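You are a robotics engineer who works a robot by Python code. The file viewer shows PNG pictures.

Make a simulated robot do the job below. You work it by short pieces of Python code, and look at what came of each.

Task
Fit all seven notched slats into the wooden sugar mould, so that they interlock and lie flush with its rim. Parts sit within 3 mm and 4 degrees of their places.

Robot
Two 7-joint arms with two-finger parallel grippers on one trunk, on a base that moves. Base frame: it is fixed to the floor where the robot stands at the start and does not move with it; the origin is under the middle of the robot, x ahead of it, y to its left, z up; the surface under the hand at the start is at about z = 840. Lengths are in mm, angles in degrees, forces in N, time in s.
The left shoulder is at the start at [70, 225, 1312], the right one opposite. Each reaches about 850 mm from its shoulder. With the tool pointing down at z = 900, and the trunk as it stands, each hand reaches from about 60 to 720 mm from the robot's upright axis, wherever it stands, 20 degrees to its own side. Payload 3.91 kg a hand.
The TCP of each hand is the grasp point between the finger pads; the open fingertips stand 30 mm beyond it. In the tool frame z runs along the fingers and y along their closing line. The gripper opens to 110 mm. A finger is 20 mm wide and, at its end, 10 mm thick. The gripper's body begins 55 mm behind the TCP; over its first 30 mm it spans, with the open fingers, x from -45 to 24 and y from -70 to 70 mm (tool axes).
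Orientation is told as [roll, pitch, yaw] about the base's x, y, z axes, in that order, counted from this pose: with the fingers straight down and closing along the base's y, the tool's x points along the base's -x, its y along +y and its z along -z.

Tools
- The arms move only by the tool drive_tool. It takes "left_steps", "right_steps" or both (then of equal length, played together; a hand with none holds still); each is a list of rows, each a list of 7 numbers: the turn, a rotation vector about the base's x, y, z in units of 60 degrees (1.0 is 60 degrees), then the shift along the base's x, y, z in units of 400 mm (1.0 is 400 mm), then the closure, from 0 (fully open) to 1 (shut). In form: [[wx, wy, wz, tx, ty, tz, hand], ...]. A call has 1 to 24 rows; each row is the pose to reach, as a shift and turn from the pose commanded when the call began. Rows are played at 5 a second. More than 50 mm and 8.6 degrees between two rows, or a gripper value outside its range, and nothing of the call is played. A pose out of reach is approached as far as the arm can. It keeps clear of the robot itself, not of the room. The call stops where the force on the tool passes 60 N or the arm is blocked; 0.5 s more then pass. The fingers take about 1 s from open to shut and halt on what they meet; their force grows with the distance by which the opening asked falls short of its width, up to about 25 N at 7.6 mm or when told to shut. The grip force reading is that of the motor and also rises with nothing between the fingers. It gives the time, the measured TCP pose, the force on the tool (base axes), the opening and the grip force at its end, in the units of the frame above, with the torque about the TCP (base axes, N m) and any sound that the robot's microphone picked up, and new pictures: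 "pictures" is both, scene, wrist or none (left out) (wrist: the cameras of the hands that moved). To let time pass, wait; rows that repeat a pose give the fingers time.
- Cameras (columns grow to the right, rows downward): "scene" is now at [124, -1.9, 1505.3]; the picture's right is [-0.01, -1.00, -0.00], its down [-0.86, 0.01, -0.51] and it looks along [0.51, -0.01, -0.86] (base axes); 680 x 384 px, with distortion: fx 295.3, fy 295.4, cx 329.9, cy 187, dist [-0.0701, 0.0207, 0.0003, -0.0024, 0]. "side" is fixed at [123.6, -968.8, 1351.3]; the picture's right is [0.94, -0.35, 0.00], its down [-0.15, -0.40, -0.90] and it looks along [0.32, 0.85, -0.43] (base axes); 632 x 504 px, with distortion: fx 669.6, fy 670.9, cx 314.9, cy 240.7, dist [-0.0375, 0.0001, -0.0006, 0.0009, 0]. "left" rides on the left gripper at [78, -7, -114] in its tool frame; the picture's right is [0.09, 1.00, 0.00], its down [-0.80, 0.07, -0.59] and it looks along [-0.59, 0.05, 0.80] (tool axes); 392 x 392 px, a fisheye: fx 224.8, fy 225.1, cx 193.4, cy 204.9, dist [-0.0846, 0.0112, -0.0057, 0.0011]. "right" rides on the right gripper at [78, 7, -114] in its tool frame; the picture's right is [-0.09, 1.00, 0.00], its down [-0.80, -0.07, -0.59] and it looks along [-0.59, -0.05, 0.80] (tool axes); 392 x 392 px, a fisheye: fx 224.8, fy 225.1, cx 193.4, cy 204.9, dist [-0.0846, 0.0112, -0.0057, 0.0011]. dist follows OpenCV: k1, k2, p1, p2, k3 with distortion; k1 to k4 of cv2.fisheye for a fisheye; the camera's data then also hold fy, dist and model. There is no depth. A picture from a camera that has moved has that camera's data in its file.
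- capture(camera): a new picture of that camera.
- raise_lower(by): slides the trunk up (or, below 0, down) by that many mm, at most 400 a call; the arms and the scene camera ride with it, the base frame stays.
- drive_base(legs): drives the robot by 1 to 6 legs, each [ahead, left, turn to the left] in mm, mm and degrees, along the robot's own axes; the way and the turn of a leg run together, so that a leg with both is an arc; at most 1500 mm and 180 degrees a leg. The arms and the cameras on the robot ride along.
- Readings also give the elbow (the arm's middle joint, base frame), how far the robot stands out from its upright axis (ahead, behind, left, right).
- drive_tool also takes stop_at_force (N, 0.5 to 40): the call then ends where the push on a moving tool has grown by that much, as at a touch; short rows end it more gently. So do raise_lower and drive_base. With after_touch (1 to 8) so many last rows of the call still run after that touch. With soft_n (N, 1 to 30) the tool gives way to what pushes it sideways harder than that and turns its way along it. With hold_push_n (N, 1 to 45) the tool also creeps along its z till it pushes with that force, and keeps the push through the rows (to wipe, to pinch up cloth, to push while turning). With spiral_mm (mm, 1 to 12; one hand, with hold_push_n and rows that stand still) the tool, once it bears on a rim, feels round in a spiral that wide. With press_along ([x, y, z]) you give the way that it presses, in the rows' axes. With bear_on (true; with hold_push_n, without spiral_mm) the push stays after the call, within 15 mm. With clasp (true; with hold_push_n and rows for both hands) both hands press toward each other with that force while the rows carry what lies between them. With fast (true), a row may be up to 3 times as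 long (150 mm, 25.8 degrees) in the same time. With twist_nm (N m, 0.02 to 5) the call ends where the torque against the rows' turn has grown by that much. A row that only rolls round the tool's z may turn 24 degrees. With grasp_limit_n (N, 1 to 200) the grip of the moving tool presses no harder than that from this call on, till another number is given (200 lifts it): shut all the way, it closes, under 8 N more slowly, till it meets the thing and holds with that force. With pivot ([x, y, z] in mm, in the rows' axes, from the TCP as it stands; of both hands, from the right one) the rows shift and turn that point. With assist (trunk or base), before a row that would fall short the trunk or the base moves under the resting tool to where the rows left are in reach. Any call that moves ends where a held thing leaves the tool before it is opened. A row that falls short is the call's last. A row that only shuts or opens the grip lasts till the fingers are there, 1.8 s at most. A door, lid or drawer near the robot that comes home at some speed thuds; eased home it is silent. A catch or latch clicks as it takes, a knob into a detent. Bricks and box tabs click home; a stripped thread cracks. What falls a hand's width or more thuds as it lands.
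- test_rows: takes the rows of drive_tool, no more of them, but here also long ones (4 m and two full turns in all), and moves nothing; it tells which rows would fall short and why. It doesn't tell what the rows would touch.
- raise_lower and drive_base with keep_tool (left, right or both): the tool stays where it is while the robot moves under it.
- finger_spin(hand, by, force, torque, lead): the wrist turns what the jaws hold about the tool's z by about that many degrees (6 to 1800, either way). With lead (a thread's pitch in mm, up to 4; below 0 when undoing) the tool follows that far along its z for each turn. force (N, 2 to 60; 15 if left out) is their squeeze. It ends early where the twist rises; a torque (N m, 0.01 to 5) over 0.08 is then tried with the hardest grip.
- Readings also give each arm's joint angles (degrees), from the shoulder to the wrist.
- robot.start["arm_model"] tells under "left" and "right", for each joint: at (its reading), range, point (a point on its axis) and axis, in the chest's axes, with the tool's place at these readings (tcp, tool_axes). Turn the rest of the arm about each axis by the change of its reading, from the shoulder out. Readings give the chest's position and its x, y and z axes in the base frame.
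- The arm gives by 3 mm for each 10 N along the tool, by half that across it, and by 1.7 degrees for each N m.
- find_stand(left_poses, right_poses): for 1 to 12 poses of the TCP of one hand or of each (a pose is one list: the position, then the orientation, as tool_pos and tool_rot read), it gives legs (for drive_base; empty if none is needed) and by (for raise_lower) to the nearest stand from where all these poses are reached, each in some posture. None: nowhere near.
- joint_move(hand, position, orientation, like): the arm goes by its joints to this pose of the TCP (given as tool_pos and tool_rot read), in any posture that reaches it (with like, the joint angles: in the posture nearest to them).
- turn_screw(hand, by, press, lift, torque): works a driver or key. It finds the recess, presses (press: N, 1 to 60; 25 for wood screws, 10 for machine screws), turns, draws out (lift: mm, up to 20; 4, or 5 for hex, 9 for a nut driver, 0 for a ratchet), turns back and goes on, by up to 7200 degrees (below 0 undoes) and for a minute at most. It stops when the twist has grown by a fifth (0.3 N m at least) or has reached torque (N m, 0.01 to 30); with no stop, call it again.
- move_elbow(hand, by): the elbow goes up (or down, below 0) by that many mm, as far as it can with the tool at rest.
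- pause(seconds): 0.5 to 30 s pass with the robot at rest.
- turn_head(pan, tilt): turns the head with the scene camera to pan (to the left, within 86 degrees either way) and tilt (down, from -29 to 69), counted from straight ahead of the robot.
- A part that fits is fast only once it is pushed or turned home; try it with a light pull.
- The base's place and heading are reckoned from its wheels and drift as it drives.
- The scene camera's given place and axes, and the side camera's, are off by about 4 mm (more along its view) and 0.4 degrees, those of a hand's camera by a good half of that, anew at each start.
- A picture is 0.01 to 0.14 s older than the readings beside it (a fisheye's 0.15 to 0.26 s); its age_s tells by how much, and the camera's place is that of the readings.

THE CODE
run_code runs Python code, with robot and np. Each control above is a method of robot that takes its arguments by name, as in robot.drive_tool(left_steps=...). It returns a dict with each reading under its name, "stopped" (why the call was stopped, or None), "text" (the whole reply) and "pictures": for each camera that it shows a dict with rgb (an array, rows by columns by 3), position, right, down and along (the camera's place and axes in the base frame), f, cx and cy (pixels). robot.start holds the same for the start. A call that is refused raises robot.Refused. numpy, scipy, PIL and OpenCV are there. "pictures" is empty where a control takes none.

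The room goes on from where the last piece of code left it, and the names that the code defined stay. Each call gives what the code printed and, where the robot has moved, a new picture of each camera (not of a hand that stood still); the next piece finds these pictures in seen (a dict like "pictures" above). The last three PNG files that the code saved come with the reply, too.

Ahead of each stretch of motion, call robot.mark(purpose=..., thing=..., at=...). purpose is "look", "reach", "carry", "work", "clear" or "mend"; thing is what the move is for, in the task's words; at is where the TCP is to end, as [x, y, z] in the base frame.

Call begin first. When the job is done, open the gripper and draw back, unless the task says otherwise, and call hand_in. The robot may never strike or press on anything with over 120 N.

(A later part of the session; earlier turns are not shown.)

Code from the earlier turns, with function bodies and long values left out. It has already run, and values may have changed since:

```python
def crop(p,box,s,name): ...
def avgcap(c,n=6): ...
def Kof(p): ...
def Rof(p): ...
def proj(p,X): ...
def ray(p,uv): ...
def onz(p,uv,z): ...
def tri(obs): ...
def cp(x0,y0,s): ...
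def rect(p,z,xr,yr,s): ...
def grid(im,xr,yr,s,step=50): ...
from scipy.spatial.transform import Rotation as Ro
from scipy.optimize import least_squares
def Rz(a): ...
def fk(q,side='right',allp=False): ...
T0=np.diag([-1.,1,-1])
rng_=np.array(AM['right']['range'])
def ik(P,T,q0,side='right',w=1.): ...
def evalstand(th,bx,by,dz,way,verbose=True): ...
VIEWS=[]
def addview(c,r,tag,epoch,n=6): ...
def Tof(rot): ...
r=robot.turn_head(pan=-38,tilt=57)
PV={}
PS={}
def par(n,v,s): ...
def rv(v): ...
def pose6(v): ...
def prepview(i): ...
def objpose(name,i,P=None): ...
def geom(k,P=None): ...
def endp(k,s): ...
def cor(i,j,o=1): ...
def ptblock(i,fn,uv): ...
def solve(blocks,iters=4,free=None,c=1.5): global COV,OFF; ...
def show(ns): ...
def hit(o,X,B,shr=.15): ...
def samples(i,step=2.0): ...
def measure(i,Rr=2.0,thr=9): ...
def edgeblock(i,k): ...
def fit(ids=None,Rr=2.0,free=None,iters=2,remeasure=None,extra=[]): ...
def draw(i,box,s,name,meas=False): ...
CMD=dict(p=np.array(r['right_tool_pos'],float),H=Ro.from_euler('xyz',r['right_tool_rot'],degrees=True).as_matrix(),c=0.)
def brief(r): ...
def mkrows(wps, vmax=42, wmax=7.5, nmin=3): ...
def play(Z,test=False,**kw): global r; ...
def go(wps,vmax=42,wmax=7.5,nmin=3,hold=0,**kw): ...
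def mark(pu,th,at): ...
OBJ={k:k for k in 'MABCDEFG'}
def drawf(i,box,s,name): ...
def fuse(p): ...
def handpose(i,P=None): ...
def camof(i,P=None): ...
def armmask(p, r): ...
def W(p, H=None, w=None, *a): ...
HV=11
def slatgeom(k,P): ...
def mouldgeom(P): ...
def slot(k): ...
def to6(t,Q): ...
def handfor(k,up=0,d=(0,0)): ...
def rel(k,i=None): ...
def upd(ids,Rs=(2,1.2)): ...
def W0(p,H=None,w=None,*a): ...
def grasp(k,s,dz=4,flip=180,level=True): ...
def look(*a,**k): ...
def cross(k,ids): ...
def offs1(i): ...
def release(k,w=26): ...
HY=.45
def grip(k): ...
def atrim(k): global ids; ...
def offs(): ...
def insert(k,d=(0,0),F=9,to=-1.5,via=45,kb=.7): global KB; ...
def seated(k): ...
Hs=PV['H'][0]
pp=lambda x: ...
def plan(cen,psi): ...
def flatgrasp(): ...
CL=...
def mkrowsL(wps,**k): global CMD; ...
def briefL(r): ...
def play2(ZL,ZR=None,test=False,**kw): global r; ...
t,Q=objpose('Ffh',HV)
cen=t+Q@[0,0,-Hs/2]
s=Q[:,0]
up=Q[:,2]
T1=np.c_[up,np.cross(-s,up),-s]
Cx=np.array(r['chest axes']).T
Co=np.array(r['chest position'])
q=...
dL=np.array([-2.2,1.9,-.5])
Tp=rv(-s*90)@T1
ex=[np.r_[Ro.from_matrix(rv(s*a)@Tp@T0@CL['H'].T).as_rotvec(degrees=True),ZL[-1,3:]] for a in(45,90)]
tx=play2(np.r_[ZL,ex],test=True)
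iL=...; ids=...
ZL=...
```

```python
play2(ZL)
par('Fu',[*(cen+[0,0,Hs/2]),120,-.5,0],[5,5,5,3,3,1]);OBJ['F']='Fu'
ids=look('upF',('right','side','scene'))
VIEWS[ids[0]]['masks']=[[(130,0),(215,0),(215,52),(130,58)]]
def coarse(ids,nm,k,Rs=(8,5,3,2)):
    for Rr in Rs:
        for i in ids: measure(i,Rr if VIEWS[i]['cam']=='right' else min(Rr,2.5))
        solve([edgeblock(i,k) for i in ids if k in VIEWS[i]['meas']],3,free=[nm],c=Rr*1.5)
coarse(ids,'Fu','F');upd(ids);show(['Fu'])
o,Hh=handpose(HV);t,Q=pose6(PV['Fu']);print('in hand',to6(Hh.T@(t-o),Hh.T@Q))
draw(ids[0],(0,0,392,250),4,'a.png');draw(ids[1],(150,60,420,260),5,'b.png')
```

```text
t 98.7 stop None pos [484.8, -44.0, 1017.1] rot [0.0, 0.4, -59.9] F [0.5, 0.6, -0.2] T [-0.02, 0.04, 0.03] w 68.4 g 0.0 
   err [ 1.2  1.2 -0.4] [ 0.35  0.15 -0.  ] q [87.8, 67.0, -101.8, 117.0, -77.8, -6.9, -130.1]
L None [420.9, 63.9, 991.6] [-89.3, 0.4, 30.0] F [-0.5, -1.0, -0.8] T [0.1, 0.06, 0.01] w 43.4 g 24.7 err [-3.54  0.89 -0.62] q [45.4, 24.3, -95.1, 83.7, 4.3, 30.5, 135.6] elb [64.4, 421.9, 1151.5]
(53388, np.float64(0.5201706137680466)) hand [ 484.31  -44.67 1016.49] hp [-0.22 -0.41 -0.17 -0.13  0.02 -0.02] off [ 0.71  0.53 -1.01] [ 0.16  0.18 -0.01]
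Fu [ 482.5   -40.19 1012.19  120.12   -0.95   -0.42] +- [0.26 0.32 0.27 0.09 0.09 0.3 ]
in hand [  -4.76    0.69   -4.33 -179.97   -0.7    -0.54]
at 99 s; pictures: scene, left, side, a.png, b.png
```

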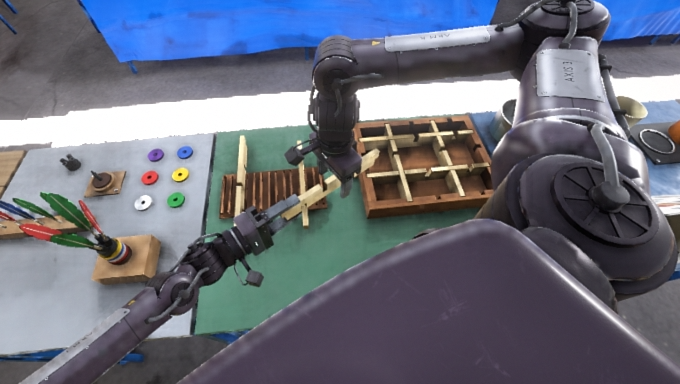

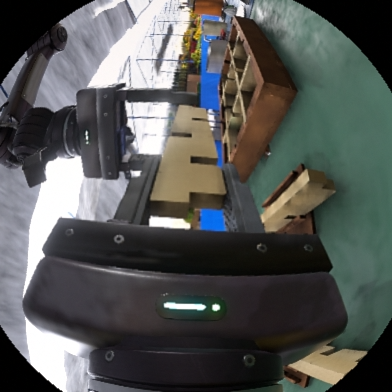

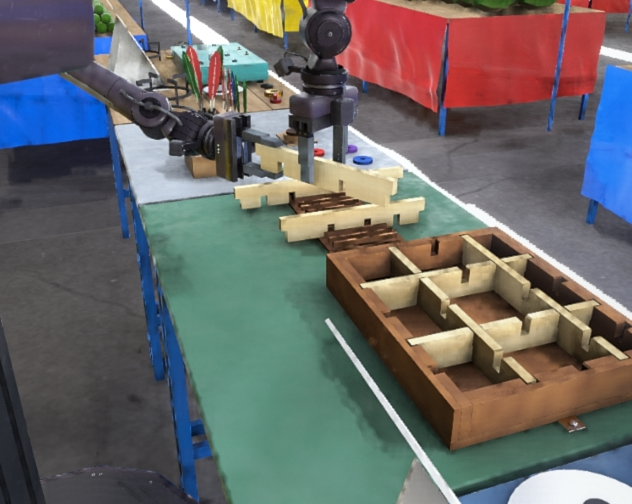

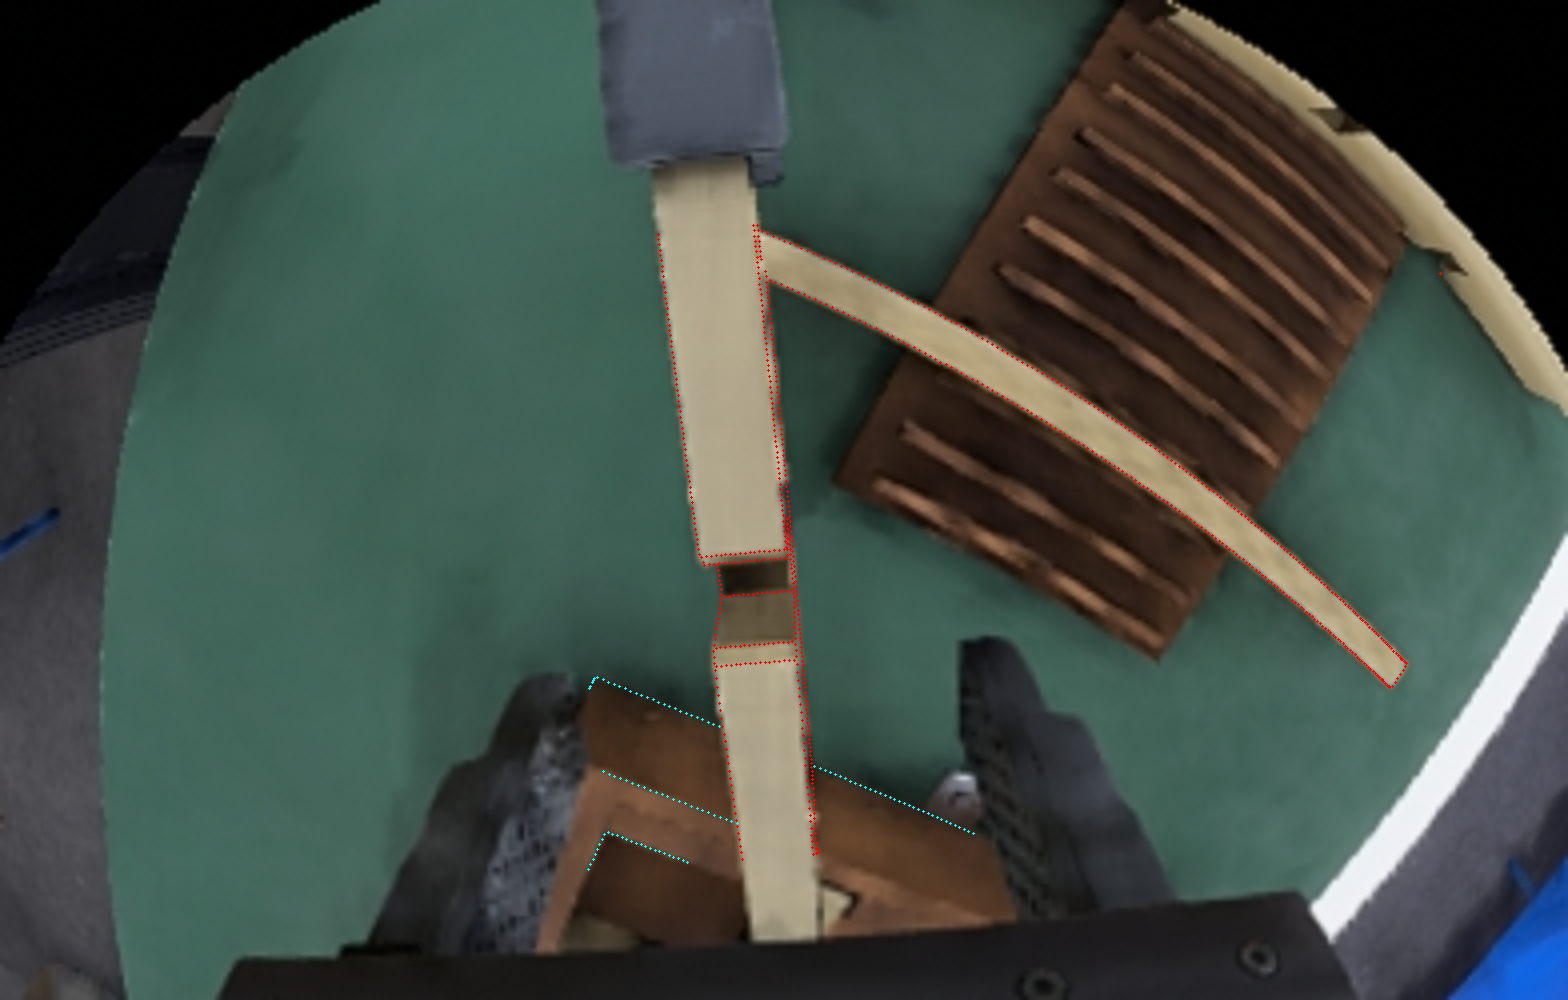

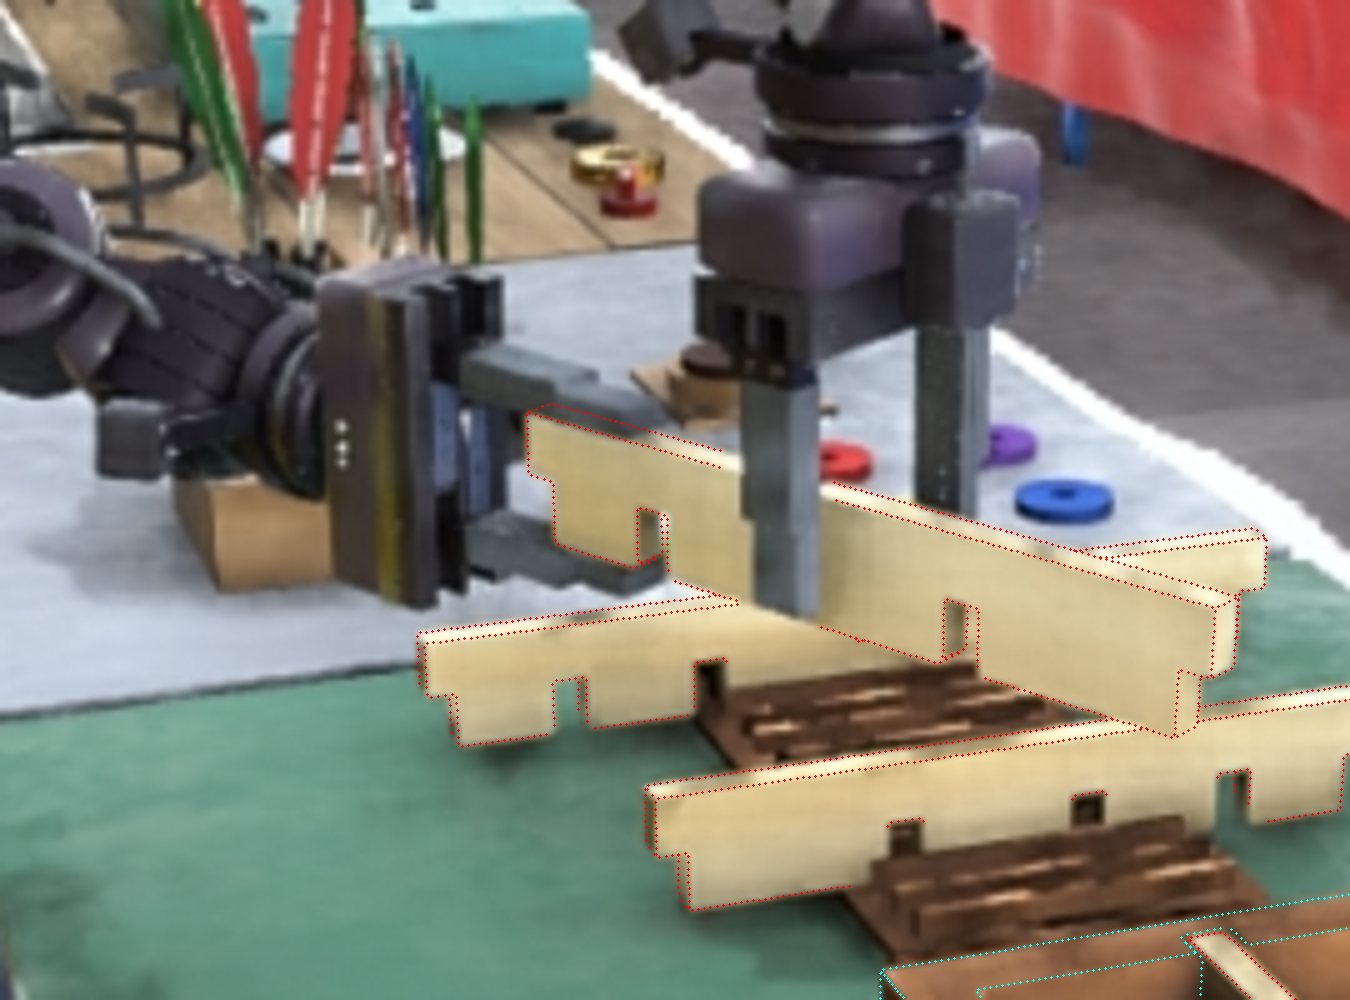

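```python
v=to6(Hh.T@(t-o),Hh.T@Q);v[1]=HY;v[3]=179.85;v[5]=0
par('Fh',v,[2,.3,2,.25,1,.2]);OBJ['F']='Fh'
play(np.array([[0,0,0,0,0,0,1.]]))
assert 10.5<r['right_width']<12.5 and r['right_finger_force']>20 and not r['stopped']
mark('clear','short slat that tipped over',[280,170,1030])
play2(np.array([[0,0,0,0,0,0,1-66/110]]))
tp,tH=handfor('F',53)
wR=[(CMD['p']-45*s,None,None),W0(tp+[-5,45,32],tH@Rz(10)),W0(tp+[0,0,14],tH),W0(tp,tH)]
ZR=mkrows(wR,wmax=8);ZL=mkrowsL([(CL['p']+65*s,None,None),([280,170,1030],None,None)],vmax=24)
ZL=np.r_[ZL,np.repeat(ZL[-1:],len(ZR)-len(ZL),0)]
tx=play2(ZL,ZR,test=True);print(len(ZR),ZR[-1],tx)
if 'every row' in tx and r['left_width']>60:
    mark('carry','short slat with two notches down',handfor('F')[0])
    play2(ZL,ZR);atrim('F')
```

```text
t 99.8 stop None pos [484.6, -44.0, 1017.3] rot [0.0, 0.0, -60.1] F [1.7, 0.4, -0.4] T [-0.01, -0.07, -0.11] w 11.5 g 24.9 
   err [ 1.   1.2 -0.2] [-0.   -0.05 -0.2 ] q [87.8, 67.1, -101.8, 117.3, -77.8, -7.3, -129.8]
t 100.6 stop None pos [483.4, -43.8, 1015.6] rot [0.1, 0.1, -59.9] F [0.5, 0.0, -0.4] T [0.0, 0.0, 0.0] w 11.4 g 24.8 
   err [-0.2  1.4 -1.9] [ 0.14 -0.09 -0.  ] q [87.7, 67.1, -101.8, 117.3, -77.8, -7.3, -130.0]
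L None [421.6, 63.8, 992.1] [-89.5, -0.1, 29.9] F [-0.5, -0.2, 0.3] T [0.0, -0.02, -0.01] w 65.7 g 0.1 err [-2.84  0.79 -0.12] q [45.4, 24.1, -95.0, 83.4, 4.4, 31.0, 135.3] elb [62.5, 421.0, 1154.8]
20 [  -0.89    0.41 -120.92  110.75 -399.02  -63.44    1.  ] every row is in reach
t 105.0 stop None pos [593.5, -442.7, 952.0] rot [-0.1, -0.9, 179.3] F [0.1, -0.7, 0.0] T [-0.05, -0.02, -0.01] w 11.4 g 24.6 
   err [-0.85  1.53 -2.06] [0.14 0.12 0.12] q [74.2, 91.8, -104.4, 65.8, -63.0, 12.5, -81.8]
L None [278.0, 172.1, 1030.4] [-89.6, -0.1, 29.9] F [0.3, 0.3, 0.5] T [-0.02, 0.0, 0.03] w 65.7 g 0.1 err [-2.   2.1  0.4] q [45.7, 58.3, -98.9, 110.9, 4.9, 37.7, 130.9] elb [-72.5, 501.4, 1227.8]
(56491, np.float64(0.5189265857641274)) hand [ 593.66 -442.18  955.  ] hp [-0.17  0.3   2.38 -0.2  -0.13 -0.01] off [-0.69  2.05  0.94] [-0.02 -0.09  0.13]
M [ 600.02 -323.7   896.78   -0.92    0.04   -0.01] +- [0.18 0.18 0.21 0.03 0.03 0.03]
Fh [ -4.35   0.19  -5.61 179.93  -0.46  -0.04] +- [0.16 0.1  0.22 0.07 0.09 0.15]
rel [-0.22  1.56 52.54  0.16  0.19 -0.08]
A [ 0.43  0.12 -0.02  0.2  -0.06 -0.07]
C [-0.09 -0.12 -0.07 -0.28 -0.1   0.08]
E [-0.53 -0.   -0.01 -0.12  0.02  0.01]
G [-1.07  0.49  0.13  0.04 -0.1  -0.28]
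right [-0.29  1.62 52.63  0.15  0.16 -0.12] [0.08 0.06 0.09 0.03 0.05 0.02]
side [-0.06  1.66 52.43  0.13  0.19 -0.07] [0.42 0.51 0.41 0.1  0.07 0.08]
at 105 s; pictures: scene, right, left, side, a.png, b.png
```

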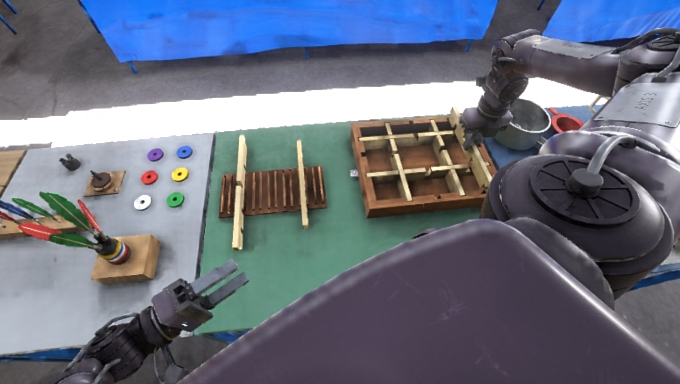

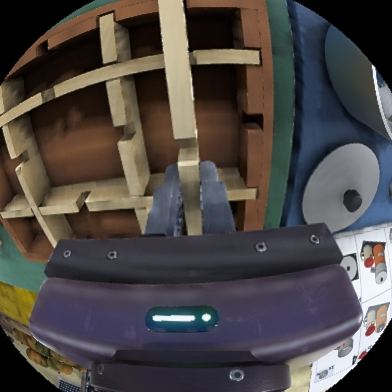

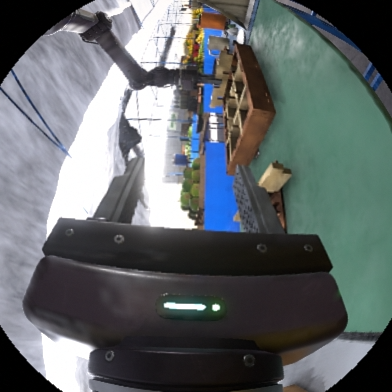

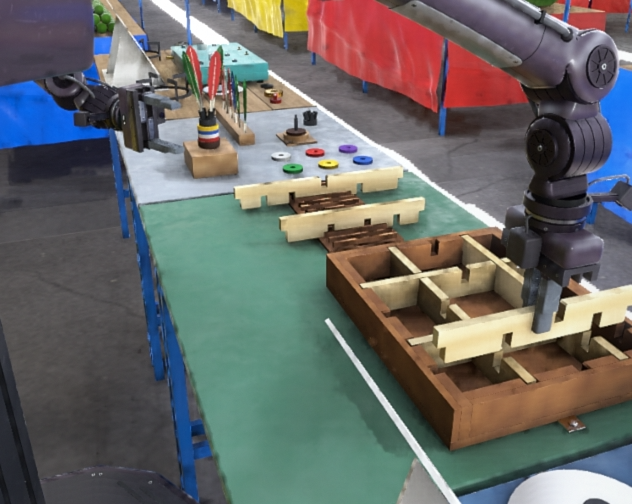

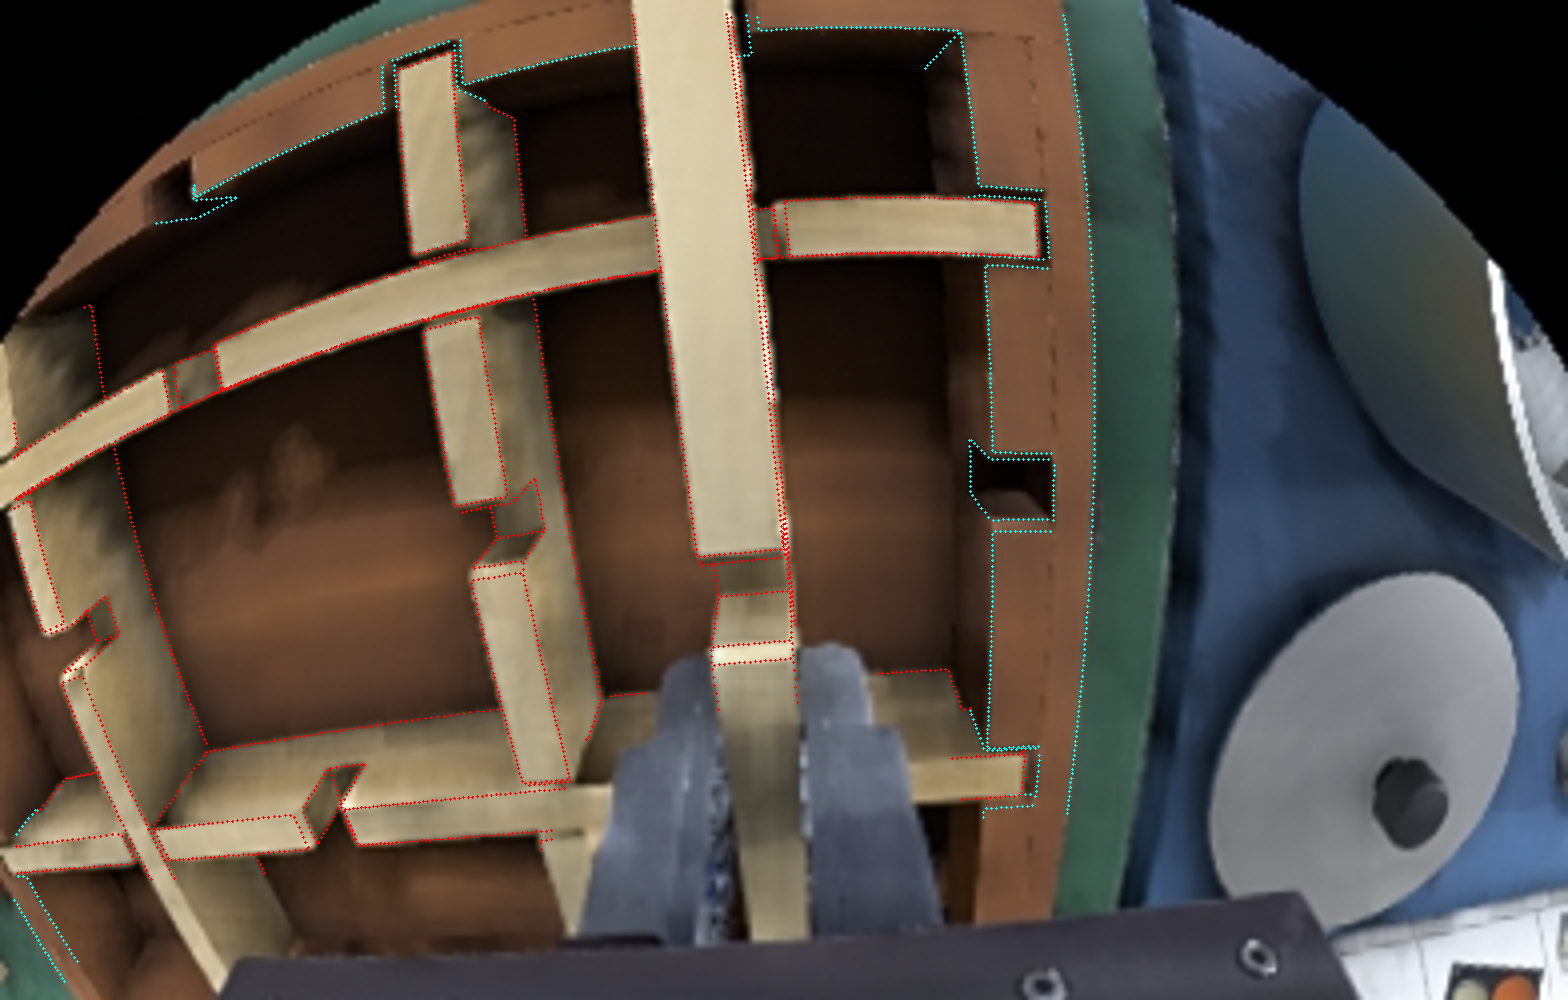

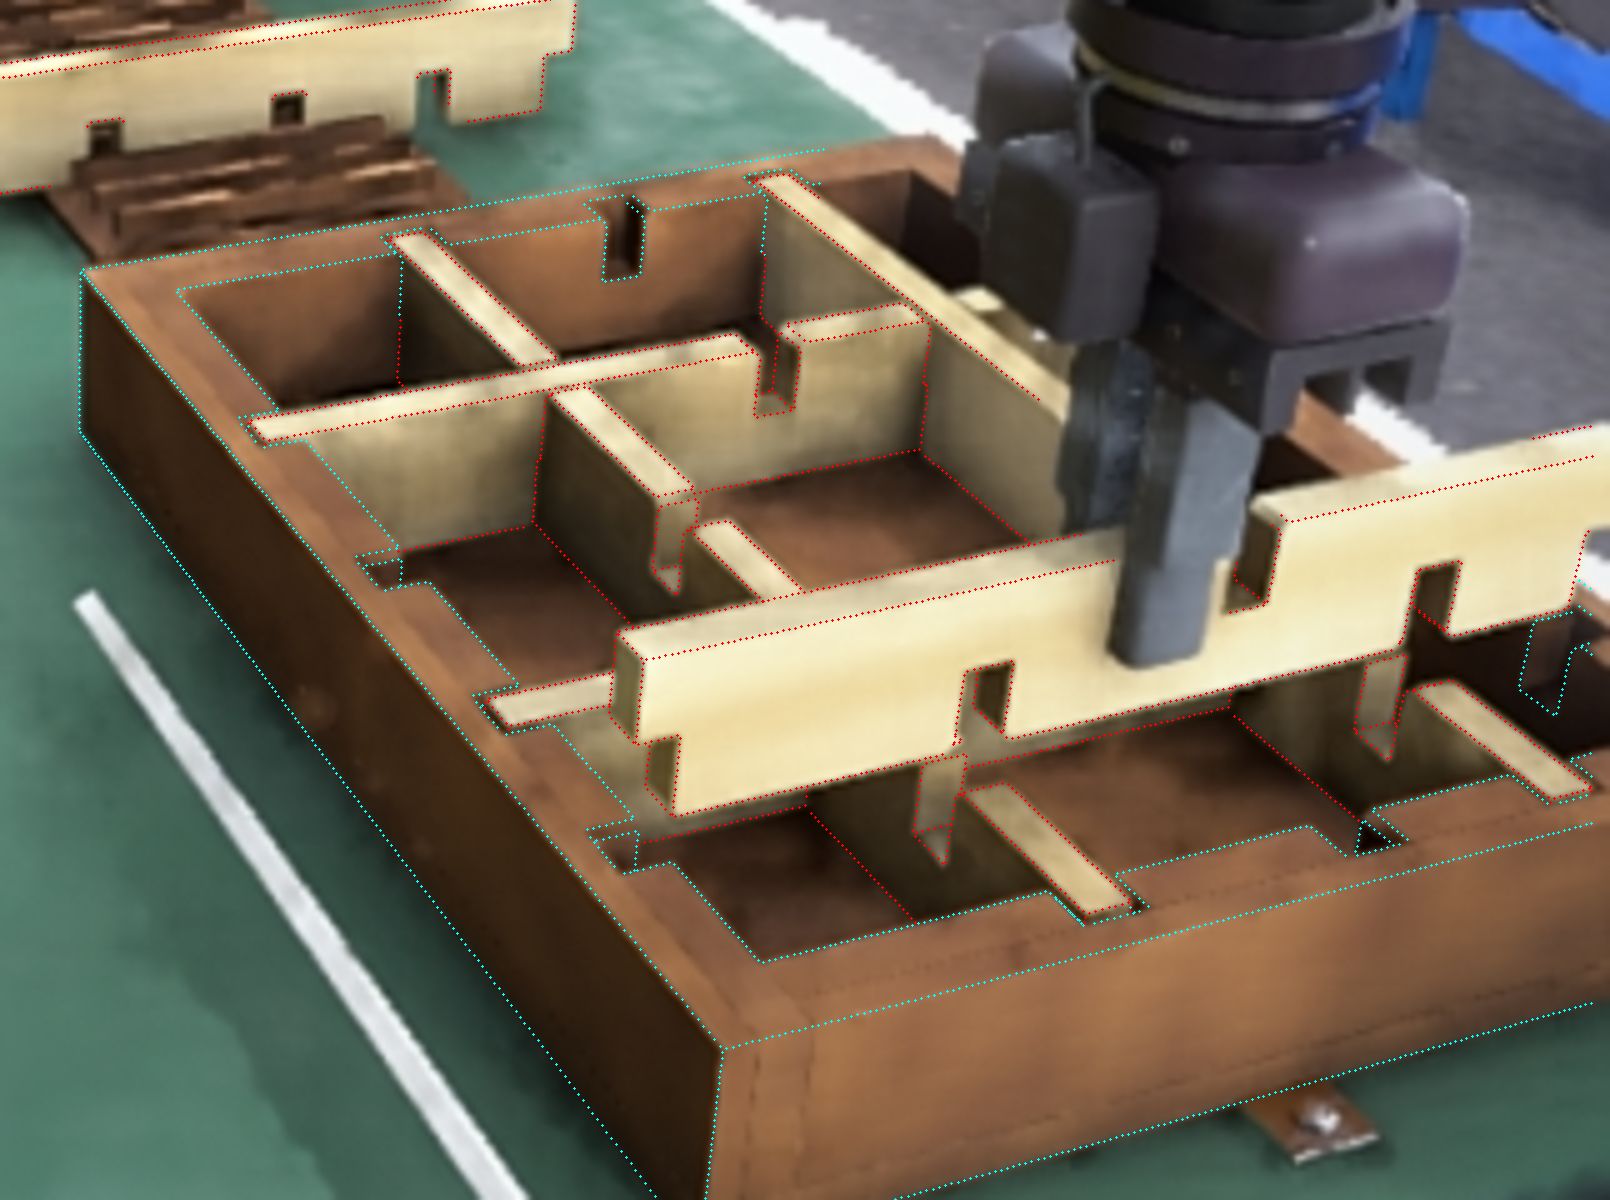

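```python
ids=insert('F',(0,-.2),to=-2)
```

```text
t 108.3 stop None pos [593.6, -444.8, 900.4] rot [-0.1, -0.6, 179.2] F [0.0, 1.2, 3.6] T [0.02, 0.16, 0.0] w 11.5 g 24.9 
   err [-0.98  0.8   0.7 ] [0.06 0.03 0.16] q [66.6, 85.6, -109.0, 60.2, -51.4, 18.2, -77.4]
(58561, np.float64(0.5180419395870224)) hand [ 593.83 -444.22  901.29] hp [-0.3   0.65  0.34  0.05  0.1   0.02] off [-0.75  1.37  1.59] [0.05 0.1  0.14]
rel [ 0.45 -0.52 -0.14 -0.08 -0.12 -0.09] slip [-0.46  0.07  1.05 -0.11 -0.3  -0.15]
at 108 s; pictures: scene, right, side, b.png
```

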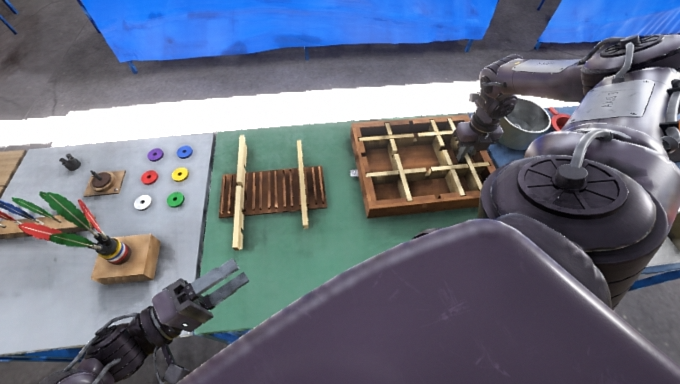

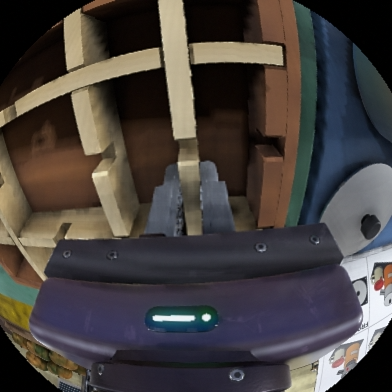

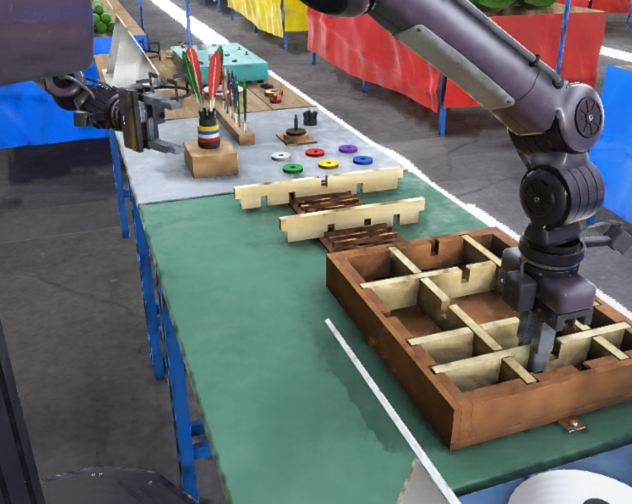

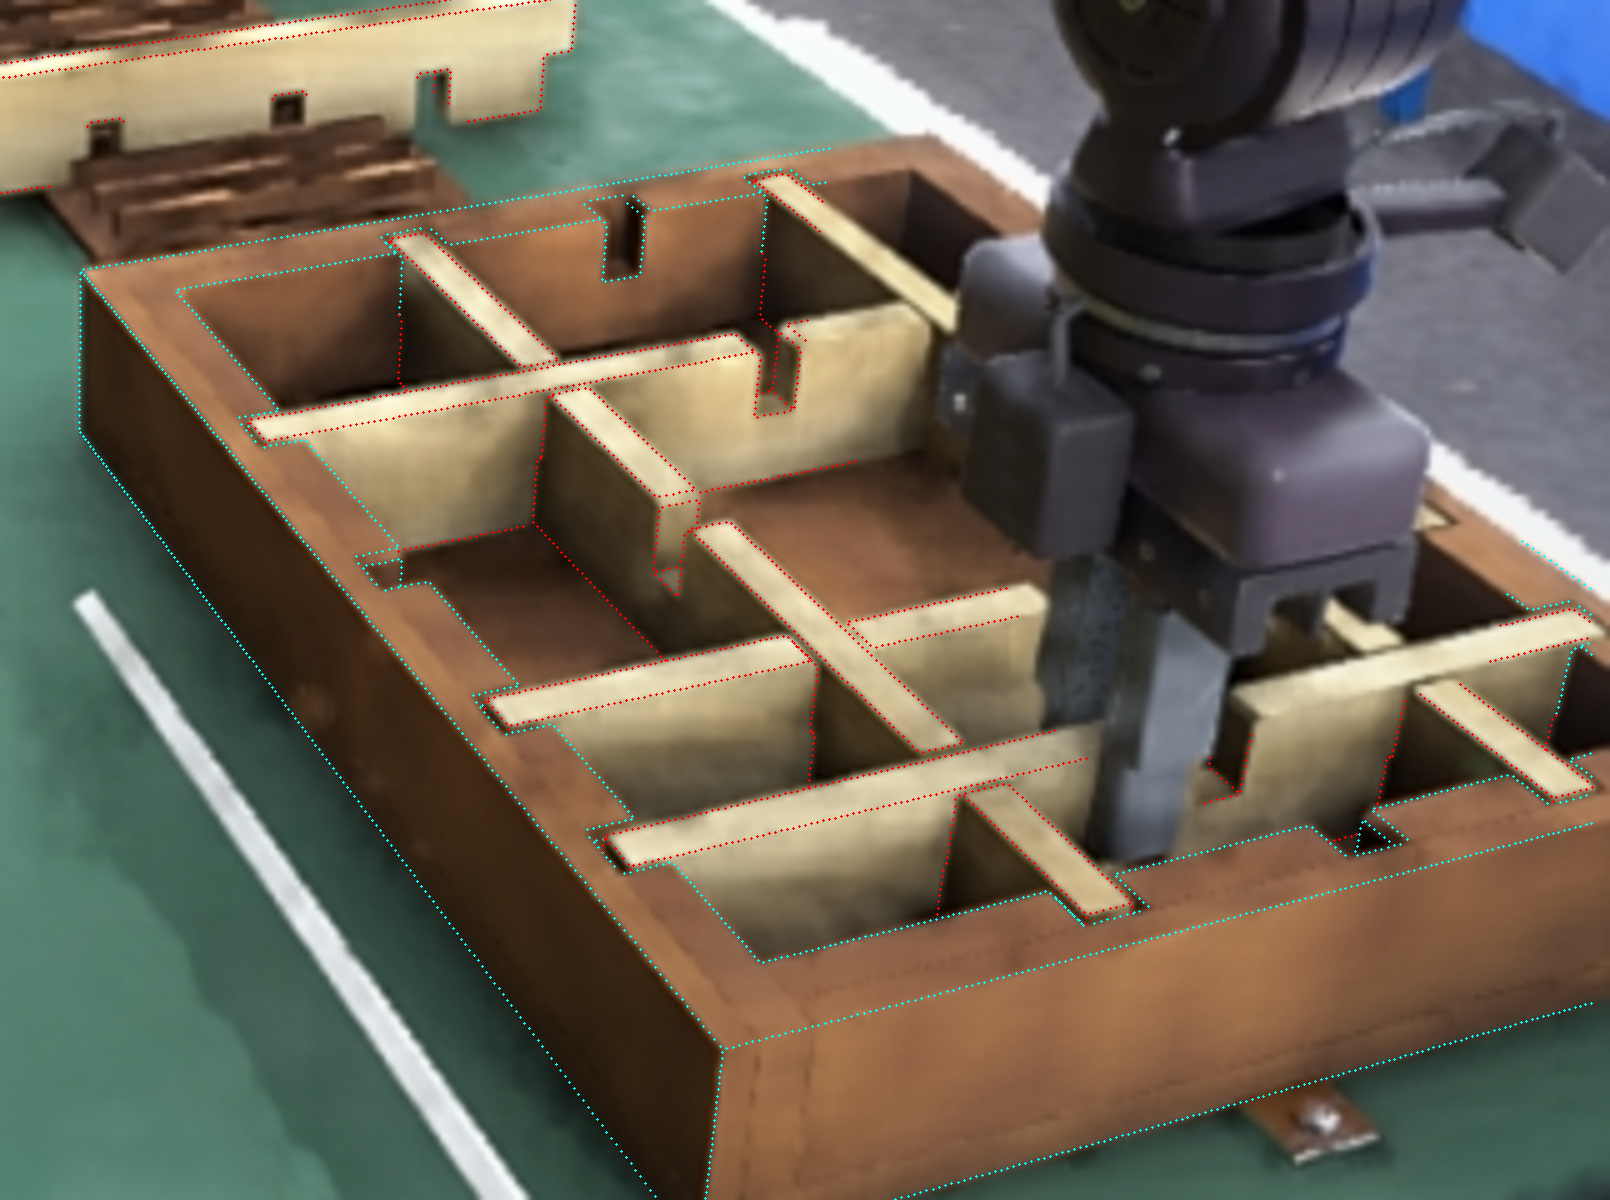

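```python
here=handpose(HV)[0]
mark('clear','short slat with two notches down',here+[0,0,45])
release('F',28)
gp,gH=grasp('B',-18)
wps=[(CMD['p']+[0,0,45],None,None),W0(here+[0,50,85]),W0(gp+[5,-60,90],gH),W0(gp+[0,0,52],gH)]
tx=play(mkrows(wps+[W0(gp,gH)]),test=True);print(tx)
if 'every row' in tx:
    mark('reach','long slat with three notches down',gp)
    go(wps)
    ids=look('preB');upd(ids,(3,2,1.2));show(['B','M'])
    for j in 'ACEGF': print(j,rel(j))
    draw(ids[0],(0,0,392,250),4,'a.png')
```

```text
t 109.3 stop None pos [592.8, -444.8, 900.7] rot [-0.1, -0.7, 179.2] F [-0.8, -0.1, -0.3] T [-0.02, -0.02, 0.02] w 27.5 g 0.0 
   err [-1.78  0.8   1.  ] [0.06 0.13 0.16] q [66.5, 85.6, -109.0, 60.3, -51.3, 18.2, -77.2]
every row is in reach
t 113.8 stop None pos [552.7, 197.6, 947.7] rot [0.1, -0.1, 179.1] F [0.1, 0.2, 0.6] T [0.0, -0.03, -0.01] w 27.5 g 0.1 
   err [-3.82  2.08  1.07] [-0.1   0.05 -0.03] q [85.1, 13.9, -111.6, 59.3, -67.8, 7.2, -10.8]
(60805, np.float64(0.5165858635130638)) hand [554.53 197.1  947.6 ] hp [ 1.26 -0.49 -0.05 -0.1   0.09 -0.03] off [-1.99  1.58  0.97] [-0.25  0.13 -0.03]
B [573.42 195.53 890.93  -0.91   0.01   0.16] +- [0.28 0.31 0.26 0.04 0.03 0.08]
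M [ 600.01 -323.67  896.67   -0.91    0.04   -0.01] +- [0.16 0.16 0.19 0.03 0.03 0.03]
A [-0.23  0.22  0.08  0.19 -0.06 -0.06]
C [-0.05 -0.1  -0.08 -0.35 -0.18  0.15]
E [-0.62 -0.22  0.12 -0.08  0.04  0.19]
G [-1.16  0.31  0.2   0.29 -0.16 -0.44]
F [ 0.51 -0.83  0.11 -0.09 -0.12  0.11]
at 114 s; pictures: scene, right, side, a.png
```

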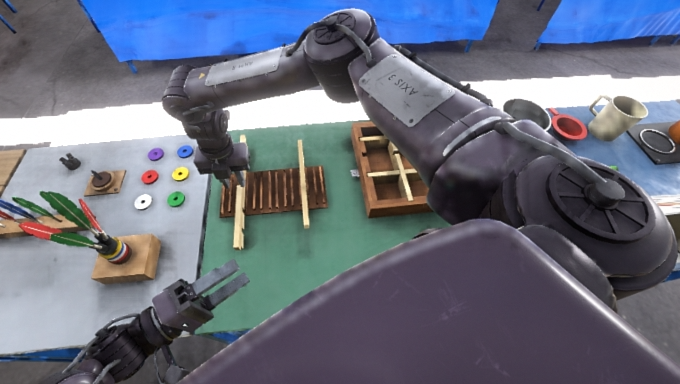

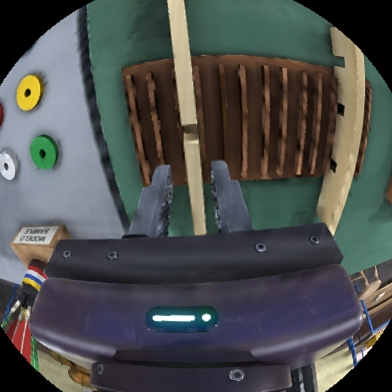

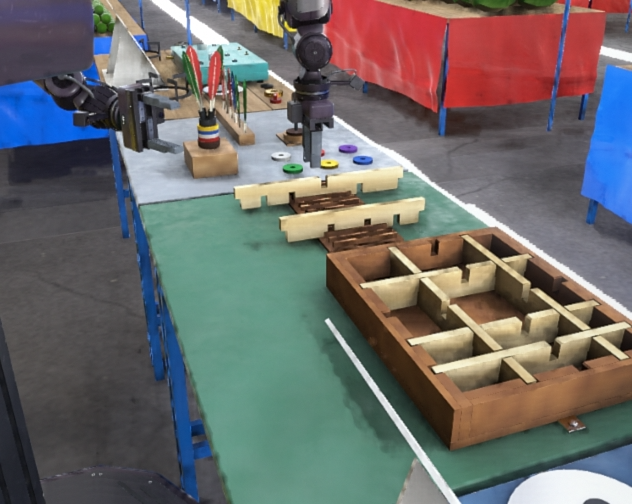

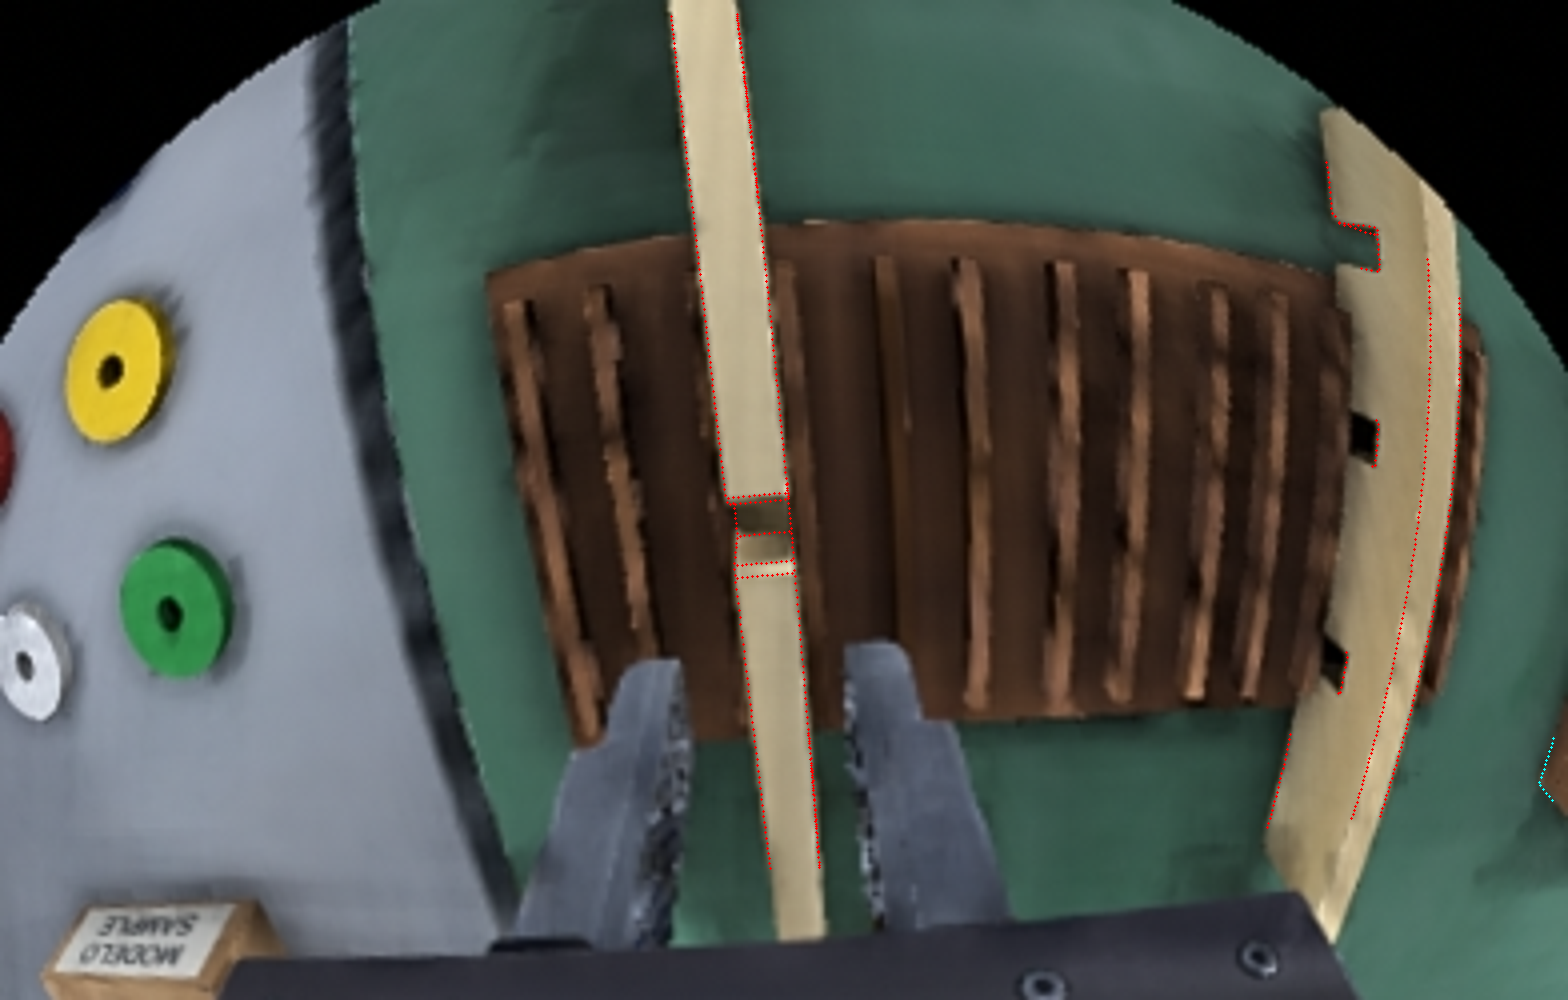

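```python
gp,gH=grasp('B',-18)
KB=.7;wps=[W(gp+[0,0,30],gH),W(gp,gH)];KB=1.
go(wps,vmax=22)
ids=look('atB',('right',));upd(ids)
grip('B')
tp,tH=handfor('B',54)
wps=[(CMD['p']+[0,0,45],None,None),W0(gp+[3,-40,88],gH),W0(tp+[0,90,35],tH),W0(tp+[0,0,15],tH),W0(tp,tH)]
tx=play(mkrows(wps+[W0(*handfor('B',0))]),test=True);print(tx)
if 'every row' in tx:
    mark('carry','long slat with three notches down',handfor('B')[0])
    go(wps);atrim('B')
```

```text
t 115.9 stop None pos [556.0, 194.4, 894.6] rot [-0.2, 0.3, 179.0] F [0.5, -0.2, -0.7] T [0.01, -0.01, -0.03] w 27.5 g 0.1 
   err [-1.13 -0.54  0.43] [ 0.02 -0.23 -0.19] q [79.2, 11.4, -113.7, 52.4, -62.6, 6.3, -13.5]
(60983, np.float64(0.5171331369011404)) hand [556.2  195.57 893.83] hp [-0.45  1.39 -0.98  0.03  0.03  0.11] off [-0.93  0.64 -0.33] [ 0.01 -0.18 -0.09]
in hand before [-17.24  -0.07  -2.9  179.98   0.27  -0.03]
t 116.6 stop None pos [556.4, 196.1, 894.7] rot [-0.1, 0.2, 179.0] F [0.6, 0.2, -0.8] T [0.02, -0.01, -0.01] w 11.9 g 25.3 
   err [-0.73  1.16  0.53] [-0.08 -0.12 -0.2 ] q [79.2, 11.2, -113.7, 52.2, -62.7, 6.4, -13.6]
every row is in reach
t 121.9 stop None pos [623.9, -341.7, 953.8] rot [-0.1, 0.2, -91.0] F [-0.6, -0.6, -0.3] T [-0.02, 0.01, 0.01] w 11.9 g 25.3 
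   err [-0.44  0.3   0.59] [-0.06  0.02 -0.19] q [98.3, 84.4, -126.6, 73.4, -62.9, 8.8, -157.5]
(63992, np.float64(0.5166950479597359)) hand [ 623.59 -344.41  953.67] hp [-0.83 -1.93 -0.32 -0.1   0.03  0.03] off [-0.75 -2.42  0.46] [-0.11  0.1  -0.16]
M [ 600.01 -323.63  896.7    -0.91    0.04   -0.  ] +- [0.15 0.15 0.19 0.03 0.03 0.02]
Bh [-17.31   0.39  -2.74 179.84   0.29  -0.  ] +- [0.17 0.1  0.2  0.05 0.09 0.15]
rel [-3.1  -0.25 54.28 -0.22  0.14  0.15]
A [-0.05  0.17  0.03  0.14 -0.01 -0.03]
C [-0.18 -0.2   0.01 -0.21 -0.06  0.03]
E [-0.74 -0.29  0.21 -0.1   0.01 -0.05]
F [ 0.54 -0.75  0.05 -0.11 -0.14  0.07]
G [-1.08  0.32  0.2   0.22 -0.09 -0.26]
right [-3.17 -0.33 54.28 -0.22  0.11  0.19] [0.07 0.08 0.06 0.05 0.04 0.02]
side [-2.9  -0.24 54.22 -0.19  0.13  0.13] [0.52 0.61 0.43 0.06 0.09 0.06]
at 122 s; pictures: scene, right, side, a.png, b.png
```

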